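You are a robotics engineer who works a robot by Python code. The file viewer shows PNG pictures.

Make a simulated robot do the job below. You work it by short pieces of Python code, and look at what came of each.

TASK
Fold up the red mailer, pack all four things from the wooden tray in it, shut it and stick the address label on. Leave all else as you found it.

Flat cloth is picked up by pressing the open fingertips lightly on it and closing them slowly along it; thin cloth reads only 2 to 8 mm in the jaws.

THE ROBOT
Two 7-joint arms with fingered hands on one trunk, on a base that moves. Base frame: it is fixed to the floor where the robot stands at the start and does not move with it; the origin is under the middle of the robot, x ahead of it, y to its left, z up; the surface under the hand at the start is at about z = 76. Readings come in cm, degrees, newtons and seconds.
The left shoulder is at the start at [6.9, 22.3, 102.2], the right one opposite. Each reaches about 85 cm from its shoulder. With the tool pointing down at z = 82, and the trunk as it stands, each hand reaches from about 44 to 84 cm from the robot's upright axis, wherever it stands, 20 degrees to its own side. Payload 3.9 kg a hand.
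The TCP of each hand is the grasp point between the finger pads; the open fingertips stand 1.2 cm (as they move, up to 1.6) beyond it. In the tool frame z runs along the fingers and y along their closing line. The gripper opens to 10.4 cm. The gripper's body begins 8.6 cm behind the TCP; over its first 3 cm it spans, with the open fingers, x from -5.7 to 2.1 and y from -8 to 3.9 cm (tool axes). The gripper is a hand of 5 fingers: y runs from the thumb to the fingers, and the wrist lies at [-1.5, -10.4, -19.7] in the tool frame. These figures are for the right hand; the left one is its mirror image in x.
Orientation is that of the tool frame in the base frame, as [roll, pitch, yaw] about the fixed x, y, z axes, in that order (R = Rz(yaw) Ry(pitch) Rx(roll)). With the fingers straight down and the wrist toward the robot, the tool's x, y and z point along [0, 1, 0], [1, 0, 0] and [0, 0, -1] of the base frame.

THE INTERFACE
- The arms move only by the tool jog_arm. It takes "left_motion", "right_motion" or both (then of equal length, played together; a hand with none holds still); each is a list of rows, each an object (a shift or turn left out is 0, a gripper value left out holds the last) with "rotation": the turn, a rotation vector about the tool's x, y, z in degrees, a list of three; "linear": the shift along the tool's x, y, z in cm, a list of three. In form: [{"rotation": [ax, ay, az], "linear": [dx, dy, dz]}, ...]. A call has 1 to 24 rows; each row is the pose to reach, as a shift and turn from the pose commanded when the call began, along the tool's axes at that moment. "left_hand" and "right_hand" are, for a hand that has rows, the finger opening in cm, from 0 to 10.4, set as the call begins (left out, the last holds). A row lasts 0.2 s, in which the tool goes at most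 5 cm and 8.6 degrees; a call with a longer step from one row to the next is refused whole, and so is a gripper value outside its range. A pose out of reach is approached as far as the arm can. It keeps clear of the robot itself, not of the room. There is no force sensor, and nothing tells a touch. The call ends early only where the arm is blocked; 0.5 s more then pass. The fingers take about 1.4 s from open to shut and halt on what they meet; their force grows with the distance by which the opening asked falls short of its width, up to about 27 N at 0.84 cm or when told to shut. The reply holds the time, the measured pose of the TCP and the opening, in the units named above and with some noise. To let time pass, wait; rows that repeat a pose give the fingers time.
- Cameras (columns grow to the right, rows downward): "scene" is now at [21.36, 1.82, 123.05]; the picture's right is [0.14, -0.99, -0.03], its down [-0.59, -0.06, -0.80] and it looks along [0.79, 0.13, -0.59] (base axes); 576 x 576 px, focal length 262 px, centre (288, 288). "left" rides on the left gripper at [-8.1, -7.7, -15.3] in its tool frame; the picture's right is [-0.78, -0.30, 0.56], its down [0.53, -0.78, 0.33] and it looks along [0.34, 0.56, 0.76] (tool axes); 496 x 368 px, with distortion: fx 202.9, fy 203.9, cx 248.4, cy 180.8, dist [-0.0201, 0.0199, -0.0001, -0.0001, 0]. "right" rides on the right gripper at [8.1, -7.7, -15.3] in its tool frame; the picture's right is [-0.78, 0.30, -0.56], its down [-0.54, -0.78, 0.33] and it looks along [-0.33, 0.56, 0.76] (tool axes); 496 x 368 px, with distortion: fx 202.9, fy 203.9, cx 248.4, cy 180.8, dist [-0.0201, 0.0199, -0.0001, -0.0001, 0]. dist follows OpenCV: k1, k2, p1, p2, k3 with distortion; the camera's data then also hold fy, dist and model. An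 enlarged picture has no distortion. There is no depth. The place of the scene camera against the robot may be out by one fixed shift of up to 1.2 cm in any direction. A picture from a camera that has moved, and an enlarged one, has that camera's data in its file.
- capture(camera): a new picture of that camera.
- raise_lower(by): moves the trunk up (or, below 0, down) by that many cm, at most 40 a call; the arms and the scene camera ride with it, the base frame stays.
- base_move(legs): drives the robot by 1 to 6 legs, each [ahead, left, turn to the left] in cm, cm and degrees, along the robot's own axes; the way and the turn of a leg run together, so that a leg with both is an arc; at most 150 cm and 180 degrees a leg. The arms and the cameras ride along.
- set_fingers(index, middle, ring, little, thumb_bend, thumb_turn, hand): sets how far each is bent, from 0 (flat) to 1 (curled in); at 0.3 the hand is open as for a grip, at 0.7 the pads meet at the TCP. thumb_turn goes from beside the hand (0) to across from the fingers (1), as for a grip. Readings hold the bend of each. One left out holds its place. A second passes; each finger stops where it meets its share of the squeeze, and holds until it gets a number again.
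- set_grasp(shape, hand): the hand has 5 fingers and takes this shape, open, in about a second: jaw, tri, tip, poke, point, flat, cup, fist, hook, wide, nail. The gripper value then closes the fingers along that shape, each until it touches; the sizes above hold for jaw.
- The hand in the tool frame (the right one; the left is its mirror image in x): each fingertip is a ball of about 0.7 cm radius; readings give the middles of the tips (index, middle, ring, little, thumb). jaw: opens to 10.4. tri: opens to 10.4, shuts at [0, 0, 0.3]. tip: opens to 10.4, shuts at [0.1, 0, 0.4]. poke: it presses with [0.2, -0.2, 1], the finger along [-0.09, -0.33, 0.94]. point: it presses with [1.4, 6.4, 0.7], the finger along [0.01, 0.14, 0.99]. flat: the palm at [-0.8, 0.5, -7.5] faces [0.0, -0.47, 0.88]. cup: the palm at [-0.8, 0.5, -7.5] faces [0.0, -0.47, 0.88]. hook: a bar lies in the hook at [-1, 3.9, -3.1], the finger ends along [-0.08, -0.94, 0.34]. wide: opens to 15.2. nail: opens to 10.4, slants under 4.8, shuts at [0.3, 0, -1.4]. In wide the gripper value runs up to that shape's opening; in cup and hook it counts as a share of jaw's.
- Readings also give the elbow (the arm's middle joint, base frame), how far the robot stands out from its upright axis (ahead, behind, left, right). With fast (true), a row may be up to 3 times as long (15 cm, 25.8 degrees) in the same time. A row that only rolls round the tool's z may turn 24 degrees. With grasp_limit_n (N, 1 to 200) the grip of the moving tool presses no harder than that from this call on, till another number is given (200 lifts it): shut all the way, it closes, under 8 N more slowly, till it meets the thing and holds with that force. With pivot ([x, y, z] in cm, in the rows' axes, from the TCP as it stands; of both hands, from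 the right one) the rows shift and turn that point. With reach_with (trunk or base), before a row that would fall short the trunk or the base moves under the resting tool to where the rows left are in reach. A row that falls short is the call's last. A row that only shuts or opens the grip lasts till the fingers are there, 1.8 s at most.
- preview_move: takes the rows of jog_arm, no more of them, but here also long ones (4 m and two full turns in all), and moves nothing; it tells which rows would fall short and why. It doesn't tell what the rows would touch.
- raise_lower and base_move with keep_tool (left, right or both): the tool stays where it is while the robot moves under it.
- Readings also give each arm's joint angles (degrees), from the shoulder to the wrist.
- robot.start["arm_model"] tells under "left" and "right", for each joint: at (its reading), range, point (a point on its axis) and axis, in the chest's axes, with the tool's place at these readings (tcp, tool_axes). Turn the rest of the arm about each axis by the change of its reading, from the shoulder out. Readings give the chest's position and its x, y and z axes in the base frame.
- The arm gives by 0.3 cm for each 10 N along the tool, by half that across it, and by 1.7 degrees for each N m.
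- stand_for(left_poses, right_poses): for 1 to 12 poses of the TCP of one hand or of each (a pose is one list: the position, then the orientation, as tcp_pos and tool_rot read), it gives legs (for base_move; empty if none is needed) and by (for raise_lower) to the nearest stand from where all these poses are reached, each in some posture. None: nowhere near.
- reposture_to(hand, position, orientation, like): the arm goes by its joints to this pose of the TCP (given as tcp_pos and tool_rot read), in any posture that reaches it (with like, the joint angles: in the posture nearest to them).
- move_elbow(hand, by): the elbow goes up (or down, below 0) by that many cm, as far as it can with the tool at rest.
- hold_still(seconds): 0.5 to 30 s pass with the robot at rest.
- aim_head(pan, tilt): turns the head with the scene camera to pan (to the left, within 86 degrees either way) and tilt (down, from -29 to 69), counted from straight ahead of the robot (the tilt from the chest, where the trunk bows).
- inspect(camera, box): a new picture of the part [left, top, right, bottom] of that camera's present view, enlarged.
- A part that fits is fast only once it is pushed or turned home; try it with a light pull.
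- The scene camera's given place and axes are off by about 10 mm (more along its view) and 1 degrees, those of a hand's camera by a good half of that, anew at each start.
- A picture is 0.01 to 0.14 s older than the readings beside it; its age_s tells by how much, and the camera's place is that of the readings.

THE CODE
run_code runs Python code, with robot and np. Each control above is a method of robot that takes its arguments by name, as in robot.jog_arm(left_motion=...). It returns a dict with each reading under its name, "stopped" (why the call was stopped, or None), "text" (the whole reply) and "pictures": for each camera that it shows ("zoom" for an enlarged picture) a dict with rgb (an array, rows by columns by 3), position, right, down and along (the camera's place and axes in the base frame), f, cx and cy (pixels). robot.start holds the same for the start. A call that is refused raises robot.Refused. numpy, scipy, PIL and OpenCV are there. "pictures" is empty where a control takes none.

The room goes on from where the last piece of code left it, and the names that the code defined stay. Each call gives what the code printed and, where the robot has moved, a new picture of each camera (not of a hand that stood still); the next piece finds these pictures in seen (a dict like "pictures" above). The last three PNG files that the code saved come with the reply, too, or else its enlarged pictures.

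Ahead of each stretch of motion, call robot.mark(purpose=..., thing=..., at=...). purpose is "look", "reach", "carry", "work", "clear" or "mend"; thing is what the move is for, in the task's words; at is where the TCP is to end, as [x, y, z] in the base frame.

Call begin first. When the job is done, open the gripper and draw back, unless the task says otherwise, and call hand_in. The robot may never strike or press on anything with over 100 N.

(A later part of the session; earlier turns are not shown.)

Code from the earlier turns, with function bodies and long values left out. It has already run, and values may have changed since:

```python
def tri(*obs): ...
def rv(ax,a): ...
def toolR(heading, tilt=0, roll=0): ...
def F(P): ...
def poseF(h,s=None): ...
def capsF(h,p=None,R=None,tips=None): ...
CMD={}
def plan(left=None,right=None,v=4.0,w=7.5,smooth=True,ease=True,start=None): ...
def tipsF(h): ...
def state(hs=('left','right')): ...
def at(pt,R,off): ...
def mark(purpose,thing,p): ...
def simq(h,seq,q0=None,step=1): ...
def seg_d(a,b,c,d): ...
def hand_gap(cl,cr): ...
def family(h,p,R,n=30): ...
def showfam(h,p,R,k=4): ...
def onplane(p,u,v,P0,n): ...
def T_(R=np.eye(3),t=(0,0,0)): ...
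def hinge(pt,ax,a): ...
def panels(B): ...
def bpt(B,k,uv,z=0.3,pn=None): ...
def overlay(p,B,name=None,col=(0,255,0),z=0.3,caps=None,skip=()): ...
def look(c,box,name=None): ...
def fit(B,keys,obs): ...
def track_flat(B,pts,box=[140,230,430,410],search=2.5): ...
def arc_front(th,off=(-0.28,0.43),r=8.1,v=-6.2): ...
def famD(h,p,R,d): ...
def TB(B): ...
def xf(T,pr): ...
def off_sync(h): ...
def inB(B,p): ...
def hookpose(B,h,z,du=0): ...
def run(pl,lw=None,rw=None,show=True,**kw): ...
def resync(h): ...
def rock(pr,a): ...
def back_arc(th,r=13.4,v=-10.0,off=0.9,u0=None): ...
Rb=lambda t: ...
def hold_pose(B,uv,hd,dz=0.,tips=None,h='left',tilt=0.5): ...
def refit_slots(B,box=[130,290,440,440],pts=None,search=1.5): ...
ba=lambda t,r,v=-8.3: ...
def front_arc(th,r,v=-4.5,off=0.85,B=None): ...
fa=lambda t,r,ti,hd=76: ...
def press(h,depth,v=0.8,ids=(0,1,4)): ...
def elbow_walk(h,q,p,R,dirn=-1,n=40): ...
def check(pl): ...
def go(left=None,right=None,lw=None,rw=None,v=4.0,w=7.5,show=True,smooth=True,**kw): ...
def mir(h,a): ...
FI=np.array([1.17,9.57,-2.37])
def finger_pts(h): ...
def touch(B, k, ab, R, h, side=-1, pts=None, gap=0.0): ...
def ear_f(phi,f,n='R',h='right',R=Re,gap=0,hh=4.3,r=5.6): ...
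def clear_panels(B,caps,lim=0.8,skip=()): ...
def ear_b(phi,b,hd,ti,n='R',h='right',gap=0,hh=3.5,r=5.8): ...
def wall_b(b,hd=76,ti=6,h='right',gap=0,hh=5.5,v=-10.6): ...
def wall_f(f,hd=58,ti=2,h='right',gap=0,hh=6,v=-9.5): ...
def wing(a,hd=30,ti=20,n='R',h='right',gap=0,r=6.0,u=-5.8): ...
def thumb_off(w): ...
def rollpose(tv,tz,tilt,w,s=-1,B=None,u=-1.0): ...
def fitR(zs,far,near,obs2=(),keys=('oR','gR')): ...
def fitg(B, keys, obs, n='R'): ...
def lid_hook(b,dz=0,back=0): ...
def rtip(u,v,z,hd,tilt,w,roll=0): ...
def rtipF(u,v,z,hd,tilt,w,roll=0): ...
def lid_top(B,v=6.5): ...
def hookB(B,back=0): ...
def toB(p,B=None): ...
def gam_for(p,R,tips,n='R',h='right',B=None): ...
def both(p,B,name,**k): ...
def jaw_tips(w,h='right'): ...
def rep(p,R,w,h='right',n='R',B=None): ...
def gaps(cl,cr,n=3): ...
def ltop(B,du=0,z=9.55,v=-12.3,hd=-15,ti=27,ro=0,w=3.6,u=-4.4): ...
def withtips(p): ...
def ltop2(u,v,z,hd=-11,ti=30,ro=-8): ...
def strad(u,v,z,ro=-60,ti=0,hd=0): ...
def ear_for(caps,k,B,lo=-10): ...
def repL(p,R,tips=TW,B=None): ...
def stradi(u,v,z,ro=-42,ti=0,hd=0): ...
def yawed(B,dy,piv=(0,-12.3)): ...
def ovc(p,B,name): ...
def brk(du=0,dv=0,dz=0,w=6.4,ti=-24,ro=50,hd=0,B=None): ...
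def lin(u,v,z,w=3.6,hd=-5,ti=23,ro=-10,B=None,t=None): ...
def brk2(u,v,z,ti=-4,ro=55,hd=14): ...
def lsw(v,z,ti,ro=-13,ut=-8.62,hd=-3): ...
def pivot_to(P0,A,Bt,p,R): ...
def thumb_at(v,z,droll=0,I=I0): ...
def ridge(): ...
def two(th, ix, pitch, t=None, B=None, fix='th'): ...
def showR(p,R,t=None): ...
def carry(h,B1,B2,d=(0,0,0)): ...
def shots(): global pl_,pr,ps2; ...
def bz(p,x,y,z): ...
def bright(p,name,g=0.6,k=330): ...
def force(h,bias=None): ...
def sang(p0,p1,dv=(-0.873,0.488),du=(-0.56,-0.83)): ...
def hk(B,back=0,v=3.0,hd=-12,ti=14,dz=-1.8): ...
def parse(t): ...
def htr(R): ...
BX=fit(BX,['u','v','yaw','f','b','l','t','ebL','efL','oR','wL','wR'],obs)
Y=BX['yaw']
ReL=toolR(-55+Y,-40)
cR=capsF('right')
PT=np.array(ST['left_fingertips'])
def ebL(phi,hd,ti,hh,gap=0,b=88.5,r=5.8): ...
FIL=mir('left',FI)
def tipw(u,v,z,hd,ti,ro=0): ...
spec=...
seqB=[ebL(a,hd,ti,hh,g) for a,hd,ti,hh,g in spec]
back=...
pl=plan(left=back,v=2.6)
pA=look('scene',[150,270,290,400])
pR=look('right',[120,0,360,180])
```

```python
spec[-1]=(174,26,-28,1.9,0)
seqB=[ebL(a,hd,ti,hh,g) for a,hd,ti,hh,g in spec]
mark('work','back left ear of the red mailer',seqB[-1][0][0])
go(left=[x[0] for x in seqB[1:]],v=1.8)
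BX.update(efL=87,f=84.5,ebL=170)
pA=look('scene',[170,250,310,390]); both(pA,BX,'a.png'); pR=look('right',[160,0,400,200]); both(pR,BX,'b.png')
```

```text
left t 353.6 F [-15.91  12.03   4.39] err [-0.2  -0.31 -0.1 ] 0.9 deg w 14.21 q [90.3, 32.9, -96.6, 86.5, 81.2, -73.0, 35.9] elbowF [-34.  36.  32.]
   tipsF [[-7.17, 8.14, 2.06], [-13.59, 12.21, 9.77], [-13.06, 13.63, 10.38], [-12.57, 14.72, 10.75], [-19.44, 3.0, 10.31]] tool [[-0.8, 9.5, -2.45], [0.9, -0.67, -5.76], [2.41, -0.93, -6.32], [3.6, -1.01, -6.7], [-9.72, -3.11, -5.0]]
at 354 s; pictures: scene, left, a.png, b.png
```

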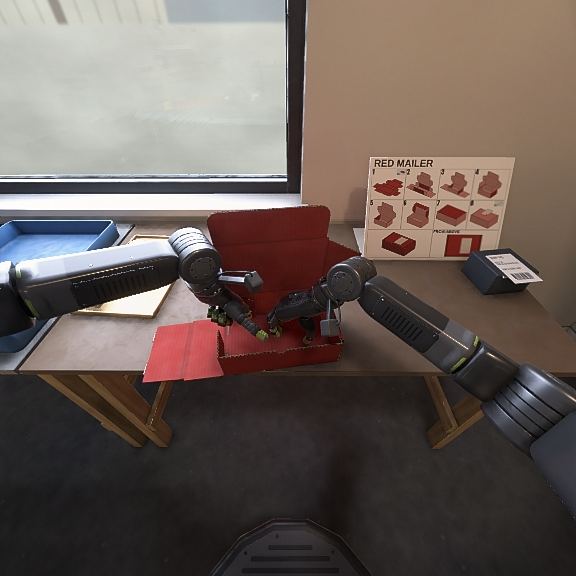

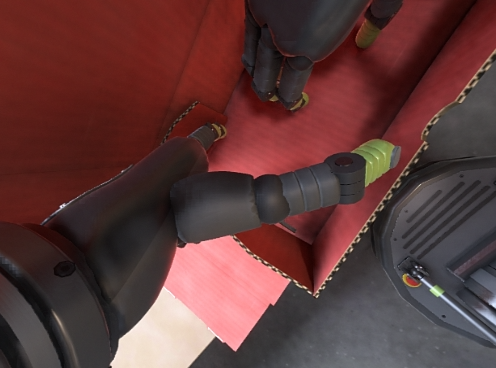

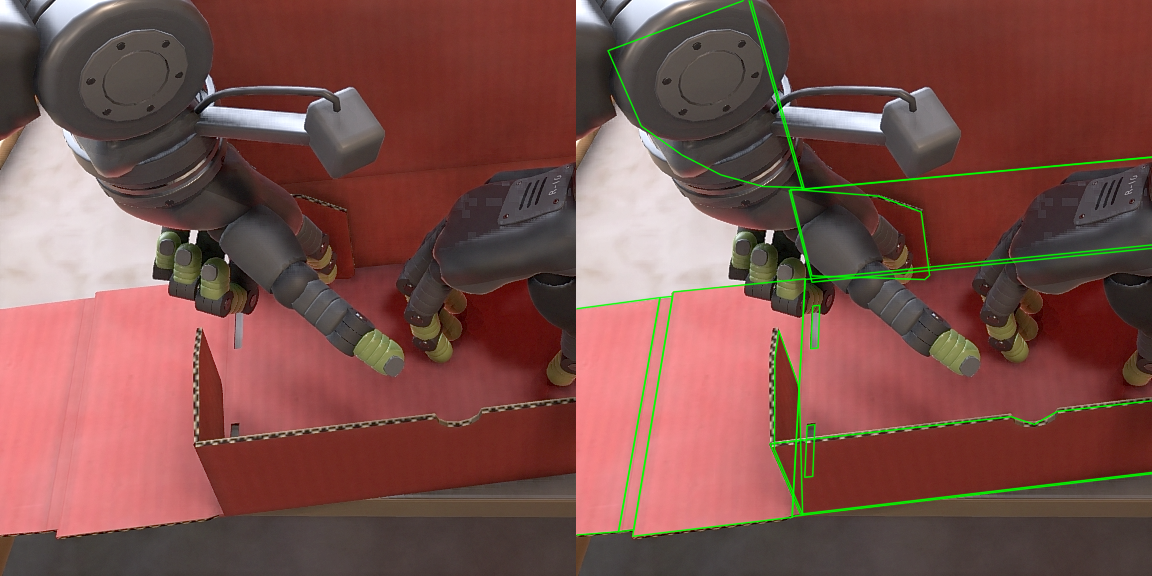

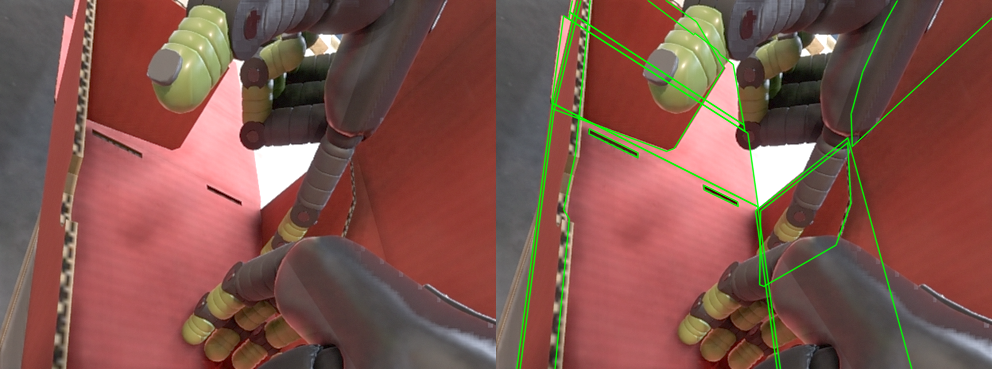

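```python
def table_gap(caps):
    best=(99,0)
    for i,(a,b,r) in enumerate(caps):
        for t in np.linspace(0,1,6):
            p=a+(b-a)*t; d=np.hypot(max(0,-20.95-p[0]),max(0,p[2]+0.06))-r
            if d<best[0]: best=(round(float(d),1),i)
    return best
def rpt(h,seq,B,tips,other=None,lim=0.8,skip=(),q0=None,k=0):
    for (p,R),(q,e,el) in zip(seq,simq(h,seq,q0=q0)):
        c=capsF(h,p,R,tips); print(p.round(1),toB(p+R@np.array(tips[k]),B).round(1),q.round(0),round(e,2),clear_panels(B,c,lim,skip),'tab',table_gap(c),'' if other is None else gaps(c,other,1)[0][0])
out=[ebL(150,31,-31,2.5)[0],ebL(122,41,-35,3.4)[0],ebL(98,50,-34,4.3)[0],tipw(1.8,15.5,5.5,-52,-30),tipw(-3,16.6,6.5,-46,-19),tipw(-9.0,15.3,7,-38,-6),tipw(-10.6,12,7,-33,0),tipw(-9.9,10.4,6.8,-33,0)]
B1=dict(BX,ebL=90)
pl=plan(left=out,v=2.6); rpt('left',pl['left'],B1,PT,cR)
w0=[tipw(-8.3,10.3,6.8,-33,0),tipw(-10.2,11.5,6.0,-33,1),tipw(-11,16.5,1.5,-34,6),tipw(-9.8,19.0,-1.5,-35,10),tipw(-7.4,19.2,-1.4,-35,10)]
print(); rpt('left',w0,B1,PT,cR,q0=simq('left',pl['left'])[-1][0])
```

```text
[-16.7  13.    5.1] [5.3 7.1 2.4] [ 91.  34. -97.  88.  82. -74.  34.] 0.0 {'ebL': (-0.4, 8)} tab (1.7, 6) 5.2
[-17.8  14.7   6.1] [3.8 8.2 3.1] [ 92.  36. -97.  89.  85. -77.  27.] 0.0 {'ebL': (-0.0, 8)} tab (2.3, 6) 5.8
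[-18.3  16.7   7.1] [2.8 9.6 3.6] [ 93.  37. -97.  88.  88. -80.  19.] 0.0 {} tab (2.9, 6) 6.8
[-18.2  18.8   7.7] [ 2.4 11.1  4.3] [ 94.  40. -96.  88.  89. -80.  10.] 0.0 {'ebL': (-0.1, 6)} tab (3.5, 6) 8.2
[-18.1  21.1   8.1] [ 2.2 12.9  4.8] [ 94.  43. -96.  89.  89. -79.   3.] 0.0 {'ebL': (-0.3, 6)} tab (4.0, 6) 9.8
[-18.5  23.3   8.2] [ 2.1 15.   5.3] [ 94.  48. -95.  92.  89. -78.   0.] 0.0 {} tab (4.5, 6) 11.9
[-20.2  23.9   8.1] [ 0.8 15.7  6. ] [ 93.  54. -95.  99.  87. -73.   3.] 0.0 {} tab (5.2, 6) 12.6
[-22.5  23.9   7.8] [-1.1 16.1  6.2] [ 92.  59. -95. 107.  84. -69.   8.] 0.0 {} tab (5.5, 6) 13.1
[-24.7  23.9   7.4] [-3.  16.6  6.5] [ 91.  65. -95. 114.  81. -65.  12.] 0.0 {} tab (5.8, 6) 13.9
[-26.9  23.5   6.9] [-4.9 16.7  6.7] [ 89.  69. -95. 122.  76. -61.  18.] 0.0 {} tab (6.0, 6) 14.7
[-29.   22.6   6.4] [-6.7 16.4  6.8] [ 87.  73. -96. 128.  69. -58.  26.] 0.0 {} tab (6.1, 6) 15.1
[-30.8  21.4   5.9] [-8.4 15.7  6.9] [ 85.  76. -97. 134.  60. -55.  35.] 0.0 {} tab (6.5, 6) 15.3
[-32.   19.6   5.3] [-9.6 14.5  7. ] [ 82.  76. -98. 139.  48. -54.  46.] 0.01 {} tab (6.9, 6) 15.1
[-32.7  17.5   4.8] [-10.4  12.8   7. ] [ 78.  73. -98. 142.  38. -56.  56.] 0.03 {} tab (7.1, 6) 14.4
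[-32.6  15.8   4.5] [-10.4  11.3   6.9] [ 74.  69. -95. 142.  34. -59.  61.] 0.27 {} tab (7.0, 6) 13.3
[-31.9  15.    4.4] [-9.9 10.4  6.8] [ 74.  67. -94. 142.  33. -61.  62.] 0.0 {'f': (0.4, 6)} tab (6.6, 6) 12.3

[-30.3  15.1   4.4] [-8.3 10.3  6.8] [ 75.  66. -94. 139.  36. -59.  60.] 0.0 {'f': (-0.7, 6), 'efL': (0.6, 6)} tab (6.2, 6) 11.1
[-32.3  16.    3.5] [-10.2  11.5   6. ] [ 72.  70. -95. 142.  29. -58.  62.] 0.0 {'f': (0.7, 6)} tab (6.1, 6) 13.2
[-33.5  20.9  -1.9] [-11.   16.5   1.5] [ 61.  79. -99. 136.   9. -39.  67.] 0.0 {} tab (4.2, 6) 17.8
[-32.3  23.5  -5.5] [-9.8 19.  -1.5] [ 54.  80. -99. 127.  -9. -28.  78.] 0.0 {} tab (3.1, 6) 19.9
[-30.   24.1  -5.4] [-7.4 19.2 -1.4] [ 57.  78. -99. 124.  -2. -25.  74.] 0.0 {'oL': (-0.1, 6), 'sL': (0.4, 6)} tab (0.7, 6) 19.0
at 354 s; pictures: none, as the robot has not moved
```

```python
out=[ebL(150,31,-31,2.5)[0],ebL(122,41,-35,3.4)[0],ebL(98,50,-34,4.3)[0],tipw(1.8,15.5,5.5,-53,-30),tipw(-3,16.6,6.5,-52,-21),tipw(-8.8,15.3,7,-50,-11),tipw(-10.4,12.4,7,-48,-6),tipw(-9.8,10.7,6.8,-48,-6),tipw(-8.35,10.5,6.8,-48,-6)]
mark('work','front wall of the red mailer',out[-1][0])
go(left=out,v=2.6)
BX.update(ebL=90,f=90)
pA=look('scene',[150,250,360,400]); both(pA,BX,'a.png'); pR=look('right',[120,0,400,200]); both(pR,BX,'b.png')
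w0=[tipw(-10.2,11.8,6.0,-46,-3),tipw(-11,16.5,1.5,-41,5),tipw(-10.0,19.0,-1.7,-38,10),tipw(-7.4,19.2,-1.9,-37,10)]
pl=plan(left=w0,v=2.6); rpt('left',pl['left'],BX,PT,cR)
```

```text
left t 357.2 F [-29.21  17.16   5.46] err [-0.25 -0.18  0.01] 0.6 deg w 14.07 q [82.2, 67.6, -94.4, 130.9, 60.6, -53.2, 29.6] elbowF [-49.  49.  31.]
   tipsF [[-22.49, 9.7, 6.95], [-28.63, 17.89, 11.25], [-27.79, 19.16, 11.83], [-27.05, 20.09, 12.21], [-37.46, 11.47, 10.82]] tool [[-1.28, 9.74, -2.57], [0.9, -0.67, -5.76], [2.41, -0.93, -6.32], [3.6, -1.01, -6.7], [-9.72, -3.11, -5.0]]
[-30.1  17.6   4.9] [-9.4 11.1  6.5] [ 80.  70. -95. 133.  56. -51.  32.] 0.0 {'f': (0.5, 6)} tab (6.2, 6) 12.3
[-31.5  18.4   3.5] [-10.4  12.3   5.6] [ 76.  74. -96. 135.  48. -47.  36.] 0.0 {} tab (5.9, 6) 13.9
[-32.2  19.6   1.8] [-10.9  13.7   4.3] [ 72.  77. -97. 136.  40. -41.  40.] 0.0 {} tab (5.3, 6) 15.3
[-32.7  20.7   0.1] [-11.1  15.2   2.9] [ 68.  80. -98. 135.  31. -36.  44.] 0.01 {} tab (4.7, 6) 16.6
[-32.9  21.9  -1.8] [-11.   16.5   1.4] [ 63.  81. -99. 133.  21. -31.  51.] 0.01 {} tab (4.2, 6) 17.9
[-32.7  22.8  -3.7] [-10.7  17.7  -0.2] [ 58.  81. -98. 129.  10. -27.  60.] 0.01 {} tab (3.8, 6) 19.0
[-32.3  23.8  -5.6] [-10.1  18.9  -1.7] [ 52.  80. -96. 126.  -4. -24.  72.] 0.01 {} tab (3.4, 6) 20.0
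[-30.8  24.2  -5.9] [-8.4 19.2 -1.9] [ 53.  79. -95. 123.  -3. -23.  72.] 0.0 {} tab (1.7, 6) 19.6
[-29.8  24.3  -5.9] [-7.4 19.2 -1.9] [ 54.  78. -96. 122.  -1. -23.  71.] 0.0 {'oL': (0.2, 6), 'sL': (0.5, 6)} tab (0.7, 6) 19.2
at 357 s; pictures: scene, left, a.png, b.png
```

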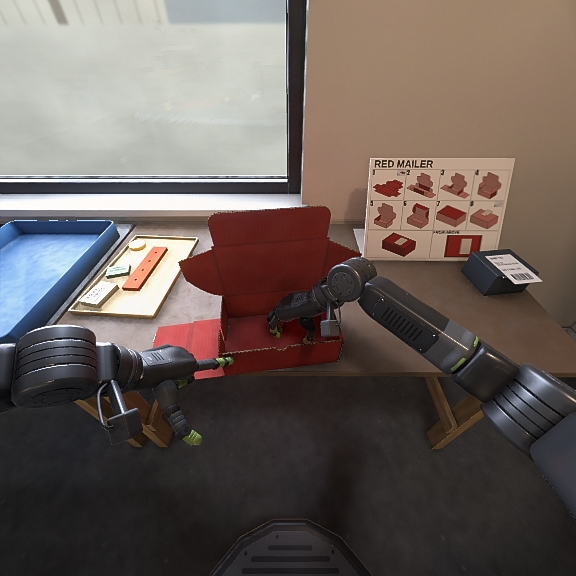

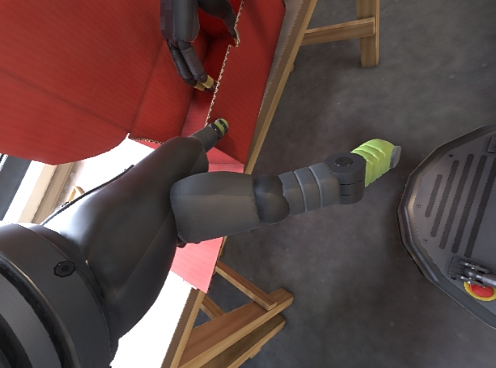

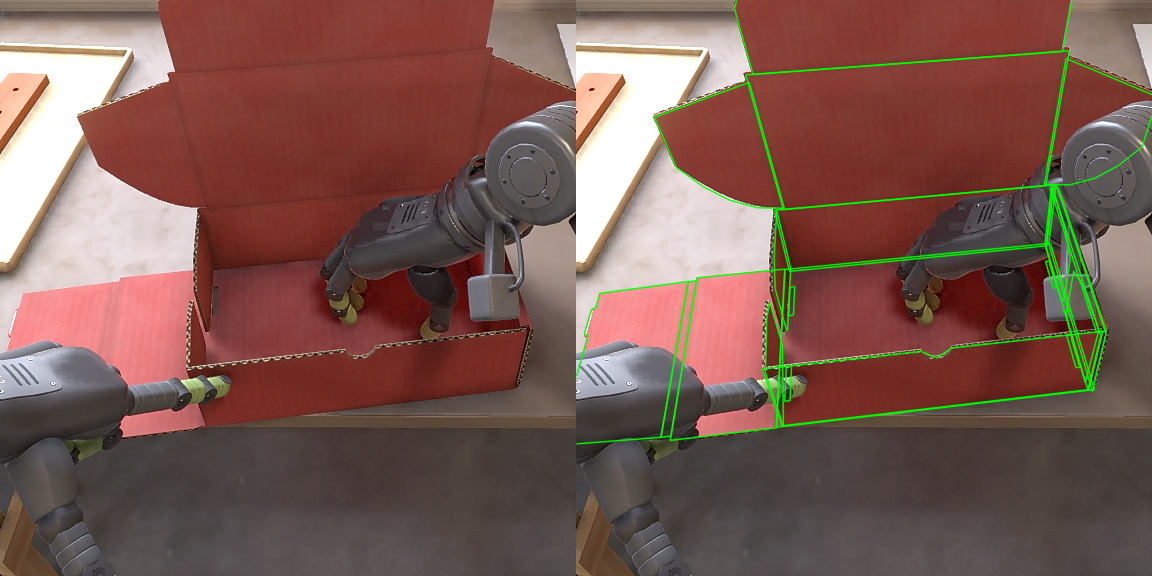

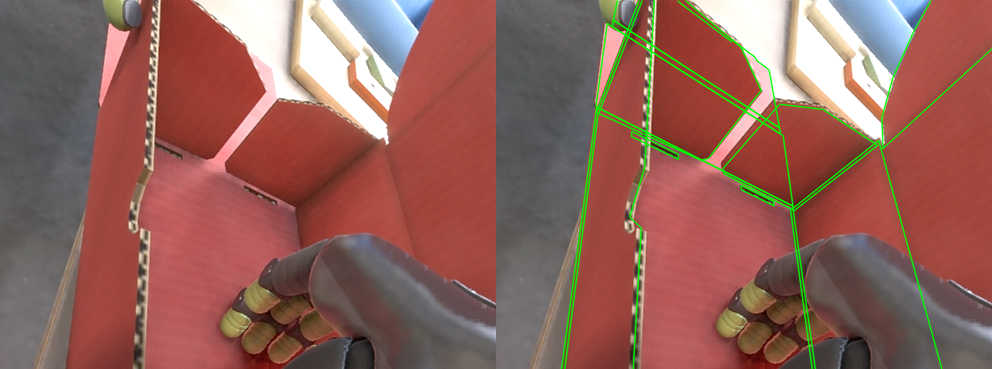

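```python
mark('reach','left side wall of the red mailer',w0[-1][0])
go(left=w0,v=2.6)
BX.update(f=87.5,efL=87,ebL=89)
pA=look('scene',[140,300,260,420]); both(pA,BX,'a.png'); pL=look('left',[150,40,350,200]); both(pL,BX,'b.png')
def wL_(a,hd,ti,u,r=6.5,gap=0): return wing(a,hd-Y,ti,'L','left',gap=gap,r=r,u=u)
sw=[(0,37,10,-7.3),(8,37,10,-7.2),(18,38,9,-6.6),(30,39,8,-6.0),(42,40,6,-5.8),(55,41,5,-5.6),(68,42,4,-5.6),(80,43,3,-5.6),(92,44,2,-5.6)]
for s in sw:
    (p,R),B=wL_(*s); c=capsF('left',p,R,PT); print(s,p.round(1),toB(p+R@PT[0]).round(1),clear_panels(dict(B,f=87),c,0.7),table_gap(c))
print([q.round(0) for q,e,el in simq('left',[wL_(*s)[0] for s in sw])])
```

```text
left t 360.1 F [-29.9   24.16  -6.25] err [-0.12 -0.15 -0.36] 0.5 deg w 14.01 q [56.1, 78.0, -97.8, 122.0, -0.8, -22.4, 70.9] elbowF [-56.  52.  29.]
   tipsF [[-22.7, 18.65, -2.16], [-30.87, 25.77, -0.7], [-30.43, 27.26, -0.2], [-29.96, 28.37, 0.16], [-38.1, 17.66, -1.81]] tool [[-1.25, 9.54, -2.5], [0.9, -0.67, -5.76], [2.41, -0.93, -6.32], [3.6, -1.01, -6.7], [-9.72, -3.11, -5.0]]
(0, 37, 10, -7.3) [-29.7  24.3  -5.4] [-7.3 19.2 -1.4] {'oL': (-0.1, 6), 'sL': (0.3, 6)} (0.6, 6)
(8, 37, 10, -7.2) [-29.6  24.4  -4.4] [-7.2 19.3 -0.4] {'oL': (-0.2, 6), 'sL': (0.2, 6), 'iL': (0.5, 6)} (0.6, 6)
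(18, 38, 9, -6.6) [-29.   24.6  -3. ] [-6.6 19.3  0.8] {'oL': (-0.6, 6), 'sL': (-0.4, 6), 'iL': (0.0, 6)} (0.4, 6)
(30, 39, 8, -6.0) [-28.3  24.5  -1.3] [-6.  18.8  2.4] {'oL': (-0.4, 6), 'sL': (-0.5, 6), 'iL': (-0.4, 6)} (1.7, 6)
(42, 40, 6, -5.8) [-28.   23.9   0.5] [-5.8 18.1  3.8] {'oL': (-0.2, 6), 'sL': (-0.4, 6), 'iL': (-0.5, 6)} (3.1, 6)
(55, 41, 5, -5.6) [-27.6  23.1   1.8] [-5.6 17.1  5. ] {'oL': (-0.1, 6), 'sL': (-0.0, 6), 'iL': (-0.0, 5)} (4.2, 6)
(68, 42, 4, -5.6) [-27.4  22.1   2.8] [-5.6 15.9  5.9] {'oL': (-0.1, 6), 'sL': (0.3, 6), 'iL': (0.5, 6)} (5.1, 6)
(80, 43, 3, -5.6) [-27.1  21.    3.5] [-5.6 14.6  6.4] {'oL': (-0.1, 6), 'sL': (0.5, 6)} (5.7, 6)
(92, 44, 2, -5.6) [-26.9  19.8   4. ] [-5.6 13.3  6.7] {'efL': (-0.0, 6), 'oL': (-0.1, 6)} (5.9, 6)
[array([ 57.,  78., -98., 123.,   1., -23.,  70.]), array([ 60.,  79., -99., 124.,   5., -23.,  67.]), array([  65.,   80., -101.,  124.,   15.,  -23.,   58.]), array([  72.,   80., -104.,  125.,   27.,  -24.,   48.]), array([  77.,   80., -105.,  126.,   38.,  -28.,   40.]), array([  80.,   79., -105.,  127.,   44.,  -31.,   36.]), array([  82.,   77., -104.,  128.,   47.,  -34.,   34.]), array([  84.,   75., -103.,  128.,   50.,  -37.,   34.]), array([  85.,   73., -103.,  128.,   52.,  -39.,   34.]), array([  85.,   73., -103.,  128.,   52.,  -39.,   34.])]
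at 360 s; pictures: scene, left, a.png, b.png
```

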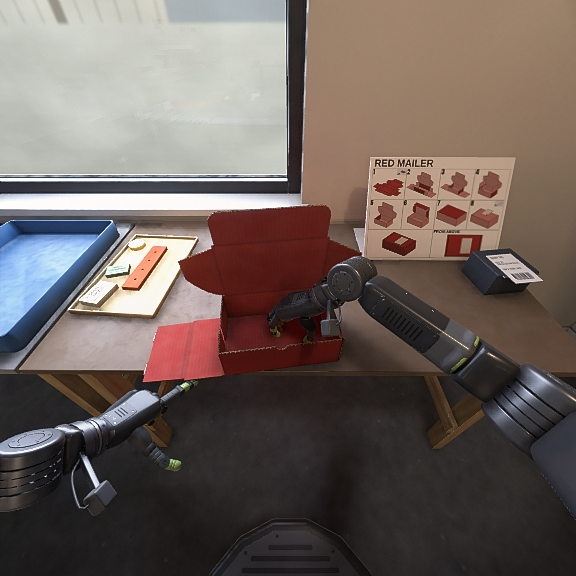

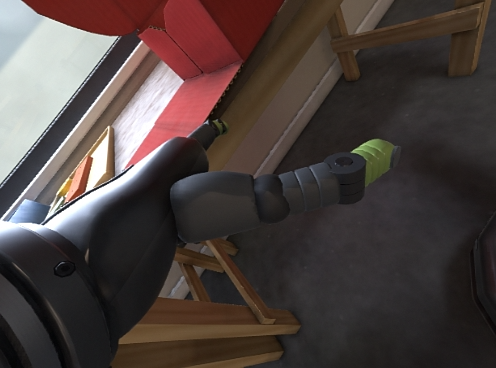

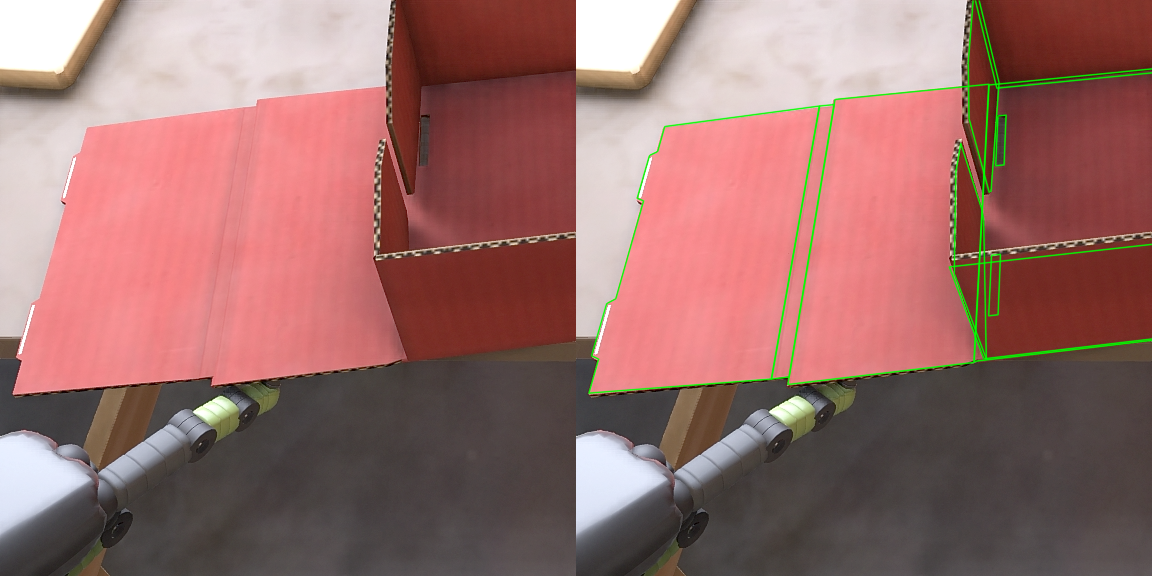

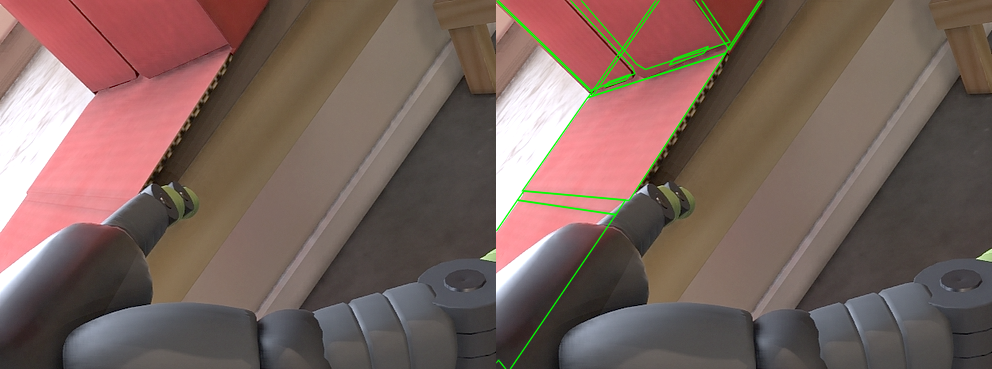

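```python
BX.update(f=89.7,efL=87.5,ebL=88)
seq=[wL_(*s)[0] for s in sw]
mark('work','left side wall of the red mailer',seq[-1][0])
go(left=seq[:6],v=1.8)
BX.update(oL=56)
pA=look('scene',[150,220,290,390]); both(pA,BX,'a.png'); pL=look('left',[0,0,280,210]); both(pL,BX,'b.png'); pR=look('right',[200,0,440,180]); both(pR,BX,'c.png')
```

```text
left t 361.9 F [-27.56  22.94   1.62] err [ 0.02 -0.19 -0.16] 0.2 deg w 13.74 q [78.0, 79.1, -102.1, 127.7, 43.7, -31.6, 36.1] elbowF [-55.  52.  32.]
   tipsF [[-20.64, 16.2, 4.99], [-28.02, 24.34, 7.29], [-27.45, 25.77, 7.82], [-26.89, 26.83, 8.19], [-35.82, 16.75, 6.37]] tool [[-1.86, 9.73, -2.55], [0.9, -0.67, -5.76], [2.41, -0.93, -6.32], [3.6, -1.01, -6.7], [-9.72, -3.11, -5.0]]
at 362 s; pictures: scene, left, a.png, b.png, c.png
```

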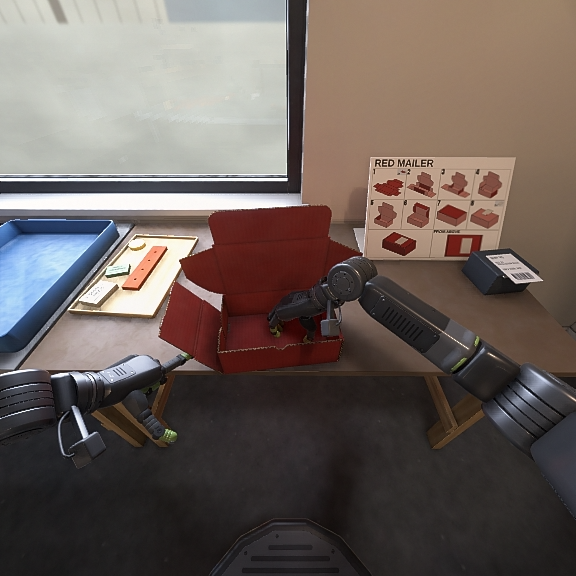

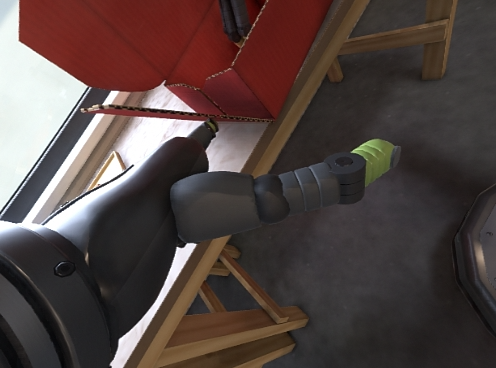

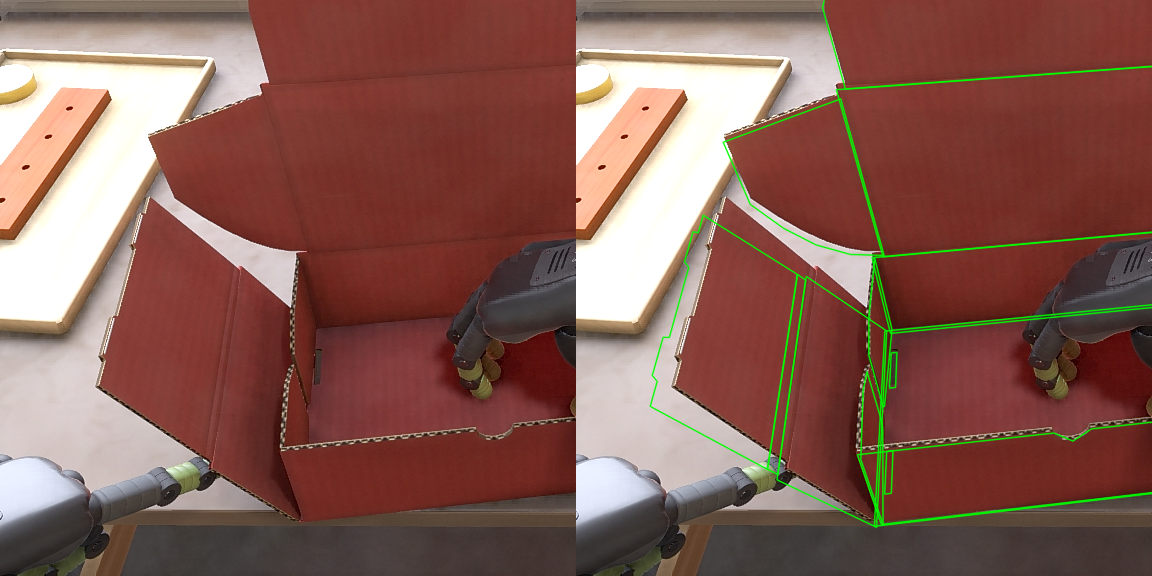

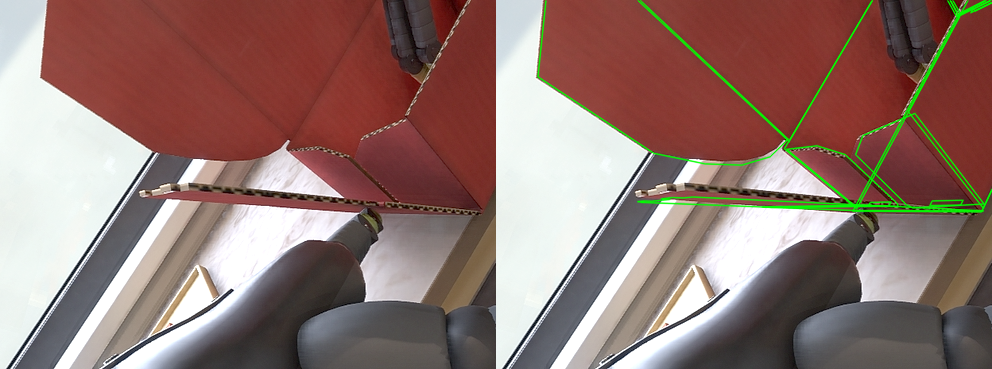

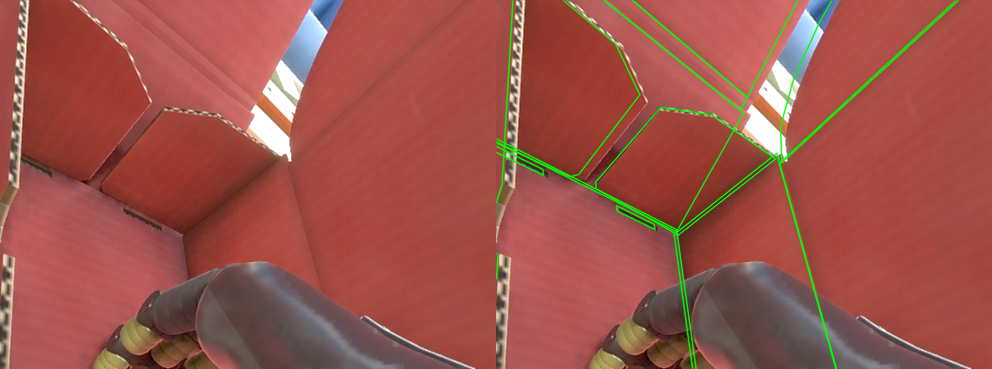

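```python
obs=[(pA,'iL',(-7.3,29.15),(98,386)),(pA,'iL',(7.3,29.15),(149,197)),(pA,'oL',(8,20.65),(241,268)),(pA,'oL',(-8,20.65),(213,468)),(pA,'oL',(-8,12.65,0.15),(299,519)),
(pA,'b',(15.95,12.25),(298,252)),(pA,'f',(-16.05,12.25,0.15),(281,448)),(pA,'l',(31.3,11.5),(261,85)),(pA,'wL',(28.1,18.6),(149,136)),(pA,'wL',(22.6,18.6),(174,198)),(pA,'base',(5.78,11.68),(322,348)),(pA,'base',(2.6,11.68),(320,383)),
(pL,'wL',(28.1,18.6),(41,78)),(pL,'wL',(22.6,18.6),(155,152)),(pL,'b',(15.95,12.25),(289,146)),(pL,'oL',(-8,12.65,0.15),(481,212))]
B2=fit(BX,['u','v','yaw','f','b','l','oL','wL'],obs)
for k,ab in (('wL',(22.6,18.6)),('wL',(20,17.2)),('wL',(18,15.6)),('l',(25,11.4))): print(k,ab,toB(bpt(B2,k,ab,0.3),B2).round(2))
print(toB(tri([(pA,(174,198)),(pL,(155,152))])[0] if False else bpt(B2,'iL',(7.3,29.15),0.15),B2).round(2))
print(clear_panels(B2,capsF('right'),3.0))
```

```text
fit {'u': -12.22, 'v': 0.84, 'yaw': 7.39, 'f': 90.63, 'b': 89.86, 'l': 6.72, 'oL': 61.71, 'wL': -0.16} res [0.05 0.06 0.12 0.04 0.15 0.15 0.03 0.05 0.04 0.15 0.05 0.06 0.07 0.09
 0.16 0.05]
wL (22.6, 18.6) [ 7.08 18.6  14.74]
wL (20, 17.2) [ 7.37 17.2  12.16]
wL (18, 15.6) [ 7.6  15.6  10.17]
l (25, 11.4) [ 6.78 11.4  17.12]
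[ 7.3  20.47 14.68]
{'base': (-0.0, 6), 'b': (1.9, 14), 'l': (1.9, 13), 'iR': (2.9, 16)}
at 362 s; pictures: none, as the robot has not moved
```

```python
BX=B2
tp=tipsF('right'); ax=tp[1]-tp[4]; ax[2]=0; ax/=np.linalg.norm(ax); piv=(tp[1]+tp[4])/2; piv[2]=0.6
def rolled(a,base=None):
    p,R=base or HOLD0; Q=rv(ax,a); return (piv+Q@(p-piv),Q@R)
HOLD0=CMD['right']
for a in (0,6,8,10,12,14):
    p,R=rolled(a,poseF('right')); print(a,clear_panels(BX,capsF('right',p,R),2.0))
pS=look('scene',[280,190,400,310]); both(pS,BX,'a.png')
pL2=look('left',[120,0,330,130]); bright(pL2,'b.png')
```

```text
0 {'base': (-0.0, 6), 'b': (1.9, 14), 'l': (1.9, 13)}
6 {'base': (0.0, 17), 'b': (1.4, 14), 'l': (1.2, 13)}
8 {'base': (0.0, 17), 'b': (1.2, 14), 'l': (1.0, 13), 'wR': (1.7, 0)}
10 {'base': (0.0, 17), 'b': (1.0, 13), 'l': (0.8, 13), 'wR': (1.0, 0)}
12 {'base': (0.0, 12), 'b': (0.7, 13), 'l': (0.6, 13), 'sR': (1.9, 1), 'wR': (0.4, 0)}
14 {'base': (-0.0, 12), 'b': (0.4, 13), 'l': (0.3, 13), 'sR': (1.7, 1), 'iR': (1.8, 1), 'wR': (-0.3, 0)}
at 362 s; pictures: a.png, b.png
```

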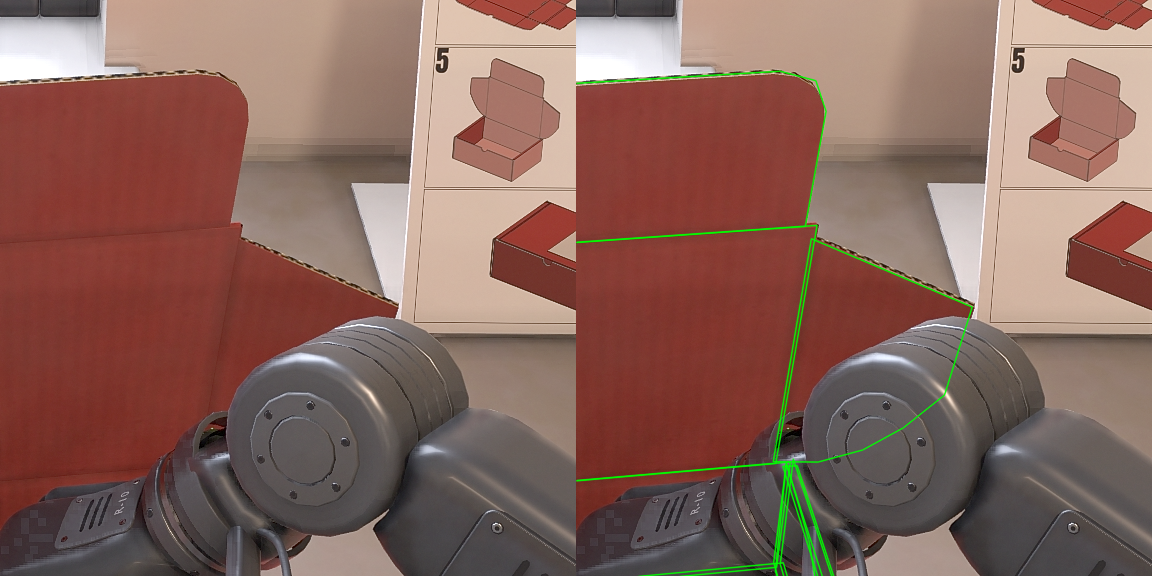

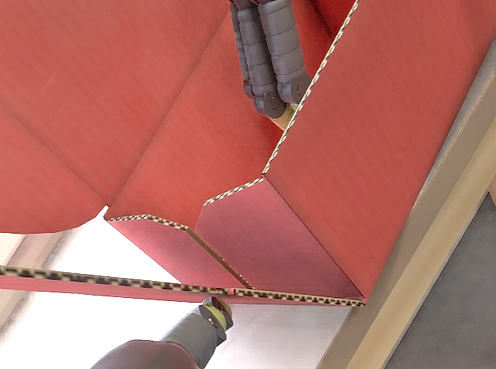

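```python
Y=BX['yaw']; cR=capsF('right')
a1=[wL_(46,40,6,-6.2)[0],wL_(34,39,7,-7.2)[0],tipw(-9.6,18.8,3.2,-39,5),tipw(-10.2,17.6,9,-38,-4),tipw(-5,16.4,15.5,-33,-8),tipw(2.5,15.8,18,-27,-5),tipw(5.6,15.6,18,-25,-4)]
Bw=dict(BX,oL=32)
pl=plan(left=a1,v=3.0); rpt('left',pl['left'],Bw,PT,cR)
print(toB(bpt(BX,'wL',(25.8,15.6),0.3)))
```

```text
[-28.1  23.9   0.4] [-6.4 18.   3.8] [  75.   80. -102.  127.   37.  -28.   40.] 0.0 {'oL': (-0.7, 6), 'sL': (-0.1, 6), 'iL': (0.1, 6)} tab (3.1, 6) 16.3
[-30.3  24.2  -0.4] [-8.4 18.7  2.9] [  72.   82. -103.  129.   30.  -28.   45.] 0.0 {'oL': (0.0, 6)} tab (2.8, 6) 17.9
[-31.9  23.9   1.4] [-9.9 18.6  4.1] [  75.   84. -103.  134.   38.  -34.   40.] 0.0 {} tab (4.7, 6) 18.4
[-32.2  23.5   4.1] [-10.1  18.2   6.3] [  80.   84. -100.  137.   48.  -42.   36.] 0.01 {} tab (6.6, 6) 18.1
[-32.4  23.    6.8] [-10.2  17.7   8.6] [ 84.  83. -97. 138.  57. -49.  34.] 0.0 {} tab (8.6, 6) 18.0
[-31.9  22.6   9.4] [-9.6 17.3 10.9] [ 88.  82. -94. 139.  63. -56.  34.] 0.0 {} tab (10.6, 6) 17.9
[-30.5  22.2  11.8] [-8.1 17.  13.1] [ 92.  79. -91. 137.  69. -61.  35.] 0.0 {} tab (12.4, 6) 17.4
[-28.7  21.9  13.8] [-6.1 16.6 14.9] [ 95.  75. -89. 133.  73. -65.  35.] 0.0 {} tab (14.1, 6) 16.8
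[-26.3  21.6  15.1] [-3.6 16.3 16.3] [ 96.  71. -88. 129.  75. -67.  37.] 0.0 {} tab (15.5, 6) 16.5
[-23.7  21.4  16. ] [-0.8 16.  17.3] [ 97.  68. -88. 125.  74. -68.  38.] 0.0 {} tab (16.6, 6) 16.5
[-21.   21.2  16.5] [ 2.  15.8 18. ] [ 97.  65. -88. 120.  74. -67.  38.] 0.0 {} tab (17.2, 6) 16.8
[-18.8  21.1  16.4] [ 4.3 15.7 18.1] [ 97.  62. -88. 116.  73. -67.  39.] 0.0 {} tab (17.3, 6) 17.1
[-17.6  21.1  16.3] [ 5.6 15.6 18. ] [ 97.  61. -88. 114.  72. -66.  39.] 0.01 {'wL': (0.3, 6)} tab (17.3, 6) 17.4
[ 6.70347231 15.6004025  17.91924794]
at 362 s; pictures: none, as the robot has not moved
```

```python
pn=tipw(7.0,15.6,18,-25,-4)
mark('work','left flap of the lid',pn[0])
go(left=a1[:-1]+[tipw(5.0,15.6,18,-25,-4)],v=3.0,show=False)
go(left=[pn],v=0.8)
BX['oL']=32
pA=look('scene',[150,190,360,400]); both(pA,BX,'a.png'); pR=look('right',[160,0,440,200]); both(pR,BX,'b.png'); print(toB(tipsF('left')[0]))
```

```text
left t 367.5 F [-16.25  21.22  16.22] err [-0.07 -0.04 -0.09] 0.3 deg w 13.94 q [97.3, 60.1, -88.9, 111.6, 72.6, -64.9, 37.4] elbowF [-45.  48.  36.]
   tipsF [[-7.42, 17.12, 18.0], [-16.23, 22.18, 22.01], [-15.97, 23.69, 22.58], [-15.66, 24.84, 22.96], [-21.84, 12.83, 21.45]] tool [[-1.21, 9.52, -2.45], [0.9, -0.67, -5.76], [2.41, -0.93, -6.32], [3.6, -1.01, -6.7], [-9.72, -3.11, -5.0]]
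[ 6.85633797 15.52697327 18.00014848]
at 368 s; pictures: scene, left, a.png, b.png
```

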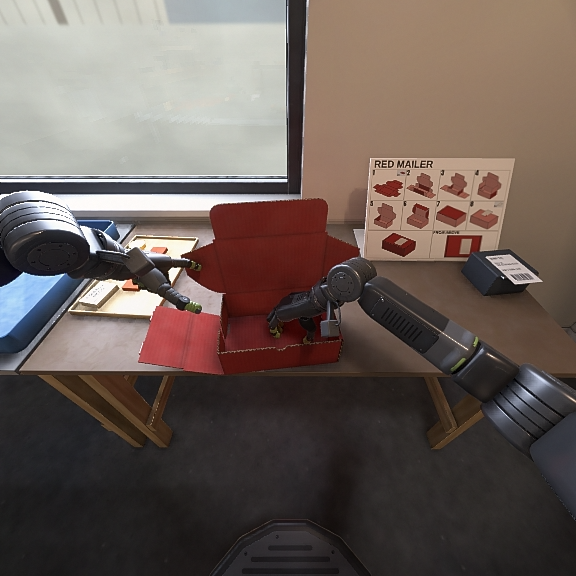

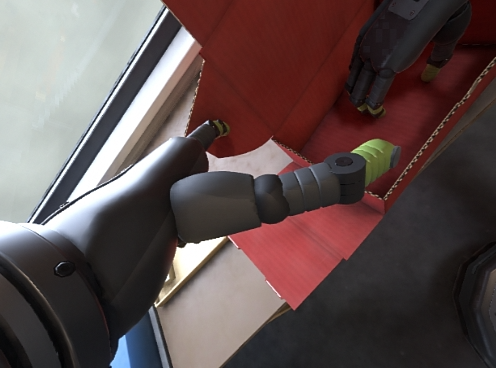

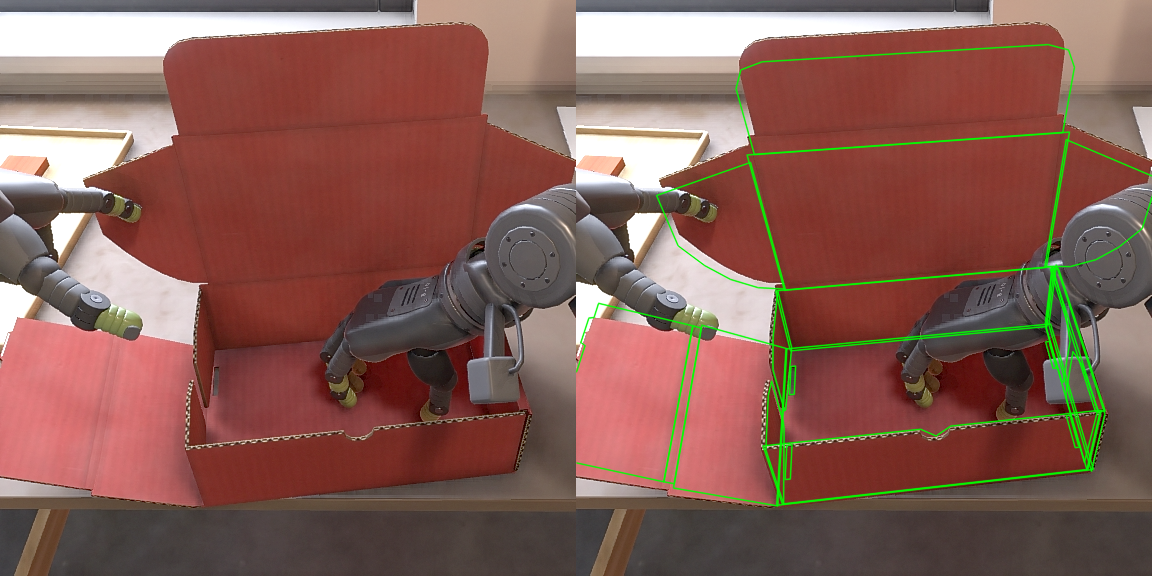

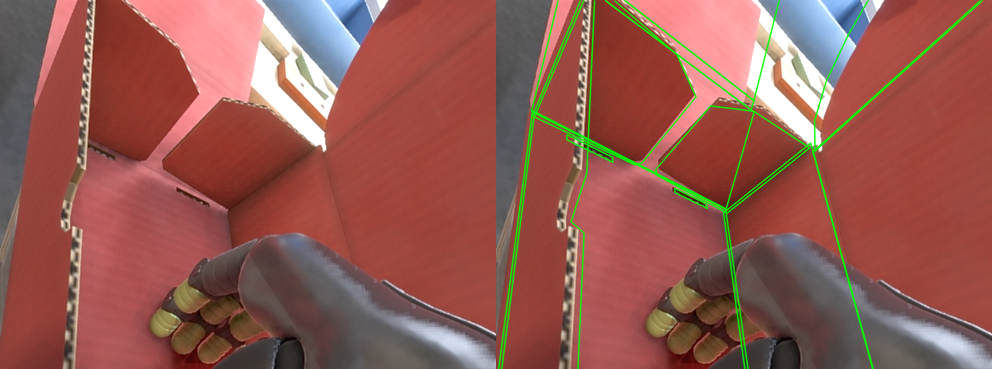

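```python
obs=[(pA,'iL',(7.3,29.15),(17,318)),(pA,'oL',(-8,20.65),(92,495)),(pA,'oL',(-8,12.65,0.15),(202,505)),(pA,'b',(15.95,12.25),(201,285)),(pA,'f',(-16.05,12.25,0.15),(187,447)),(pA,'f',(-16.05,-12.25,0.15),(524,413)),(pA,'oR',(-8,-12.65,0.15),(515,470)),
(pA,'l',(31.3,11.5),(172,136)),(pA,'l',(31.3,-11.5),(486,115)),(pA,'wL',(28.1,18.6),(84,180)),(pA,'wL',(22.6,18.6),(104,235)),(pA,'base',(5.78,11.68),(219,365)),(pA,'base',(2.6,11.68),(217,395))]
BX=fit(BX,['u','v','yaw','f','b','l','oL','wL'],obs); Y=BX['yaw']
for k,ab in (('wL',(22.6,18.6)),('wL',(20,17.2)),('wL',(18,15.6)),('l',(25,11.4))): print(k,ab,toB(bpt(BX,k,ab,0.3)).round(2))
a2=[tipw(2,15.9,17.6,-27,-5),tipw(-5.5,16.6,14.5,-33,-8),tipw(-10.2,18,8,-38,-3),tipw(-9.9,19.2,2.3,-38,7),tipw(-7.4,19.4,1.2,-38,9),wL_(24,38,9,-6.2)[0]]
a3=[wL_(*s)[0] for s in [(34,39,8,-5.9),(45,40,6,-5.8),(56,41,5,-5.6),(68,42,4,-5.6),(80,43,3,-5.6),(90,44,2,-5.6)]]
pl=plan(left=a2,v=3.0); rpt('left',pl['left'],BX,PT,cR)
```

```text
fit {'u': -12.2, 'v': 0.87, 'yaw': 7.3, 'f': 90.24, 'b': 85.07, 'l': 5.99, 'oL': 24.63, 'wL': 0.92} res [0.04 0.08 0.15 0.13 0.08 0.09 0.11 0.05 0.01 0.01 0.02 0.03 0.14]
wL (22.6, 18.6) [ 8.25 18.6  14.76]
wL (20, 17.2) [ 8.32 17.2  12.17]
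wL (18, 15.6) [ 8.38 15.6  10.17]
l (25, 11.4) [ 8.32 11.4  17.17]
[-17.7  21.3  16.3] [ 5.4 15.7 17.9] [ 97.  62. -89. 114.  73. -65.  38.] 0.01 {} tab (17.2, 6) 17.4
[-20.3  21.3  16.1] [ 2.7 15.9 17.7] [ 97.  65. -89. 119.  73. -66.  39.] 0.0 {} tab (16.9, 6) 16.8
[-22.9  21.3  15.8] [ 0.  16.  17.2] [ 97.  67. -89. 124.  73. -66.  38.] 0.0 {} tab (16.4, 6) 16.4
[-25.3  21.6  15. ] [-2.5 16.2 16.2] [ 97.  70. -90. 128.  73. -66.  38.] 0.0 {} tab (15.5, 6) 16.3
[-27.6  21.9  13.8] [-5.  16.5 14.9] [ 96.  73. -91. 131.  73. -65.  36.] 0.0 {} tab (14.1, 6) 16.5
[-29.5  22.2  12.1] [-7.  16.9 13.4] [ 93.  77. -92. 135.  70. -62.  35.] 0.0 {} tab (12.6, 6) 17.0
[-31.   22.7  10.1] [-8.7 17.4 11.6] [ 90.  80. -94. 137.  65. -57.  35.] 0.0 {} tab (11.0, 6) 17.7
[-32.1  23.1   7.8] [-9.8 17.8  9.5] [ 86.  83. -97. 138.  59. -51.  34.] 0.0 {} tab (9.3, 6) 18.0
[-32.3  23.5   5.3] [-10.2  18.2   7.3] [  82.   84. -100.  137.   52.  -45.   34.] 0.0 {} tab (7.5, 6) 18.2
[-32.2  23.8   2.7] [-10.2  18.5   5.3] [  78.   85. -103.  135.   42.  -37.   39.] 0.01 {} tab (5.7, 6) 18.4
[-32.   24.1   0.1] [-10.1  18.9   3.3] [  73.   84. -105.  133.   29.  -30.   47.] 0.02 {} tab (4.1, 6) 18.8
[-31.   24.6  -2. ] [-9.1 19.4  1.6] [  69.   83. -105.  128.   16.  -24.   56.] 0.02 {} tab (2.4, 6) 19.0
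[-29.1  24.8  -2.6] [-7.2 19.4  1.2] [  69.   81. -105.  124.   16.  -22.   57.] 0.0 {'oL': (0.3, 6), 'sL': (0.5, 6), 'iL': (0.6, 6)} tab (0.8, 6) 18.3
[-28.   24.7  -2.2] [-6.2 19.1  1.6] [  71.   79. -105.  123.   20.  -22.   55.] 0.0 {'oL': (-0.4, 6), 'sL': (-0.4, 6), 'iL': (-0.2, 6)} tab (0.9, 6) 17.6
at 368 s; pictures: none, as the robot has not moved
```

```python
mark('work','left side wall of the red mailer',a3[-1][0])
a2[-2]=tipw(-7.6,19.4,1.5,-38,9); a2[-3]=tipw(-9.9,19.2,2.5,-38,7)
go(left=a2[:-1],v=3.0,show=False)
go(left=[wL_(26,38,9,-6.3)[0]]+a3,v=1.8)
BX['oL']=91
pA=look('scene',[150,190,360,400]); both(pA,BX,'a.png'); pR=look('right',[120,0,400,200]); both(pR,BX,'b.png'); print(toB(tipsF('left')[0]))
```

```text
left t 373.2 F [-26.38  20.12   3.92] err [-0.01 -0.05 -0.03] 0.5 deg w 14.1 q [87.7, 72.9, -105.7, 127.2, 53.2, -37.9, 32.6] elbowF [-52.  51.  32.]
   tipsF [[-19.35, 13.49, 6.76], [-26.52, 21.38, 9.65], [-25.84, 22.76, 10.19], [-25.21, 23.77, 10.56], [-34.77, 14.26, 8.87]] tool [[-1.18, 9.68, -2.54], [0.9, -0.67, -5.76], [2.41, -0.93, -6.32], [3.6, -1.01, -6.7], [-9.72, -3.11, -5.0]]
[-5.49233325 13.42651625  6.76492762]
at 373 s; pictures: scene, left, a.png, b.png
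```

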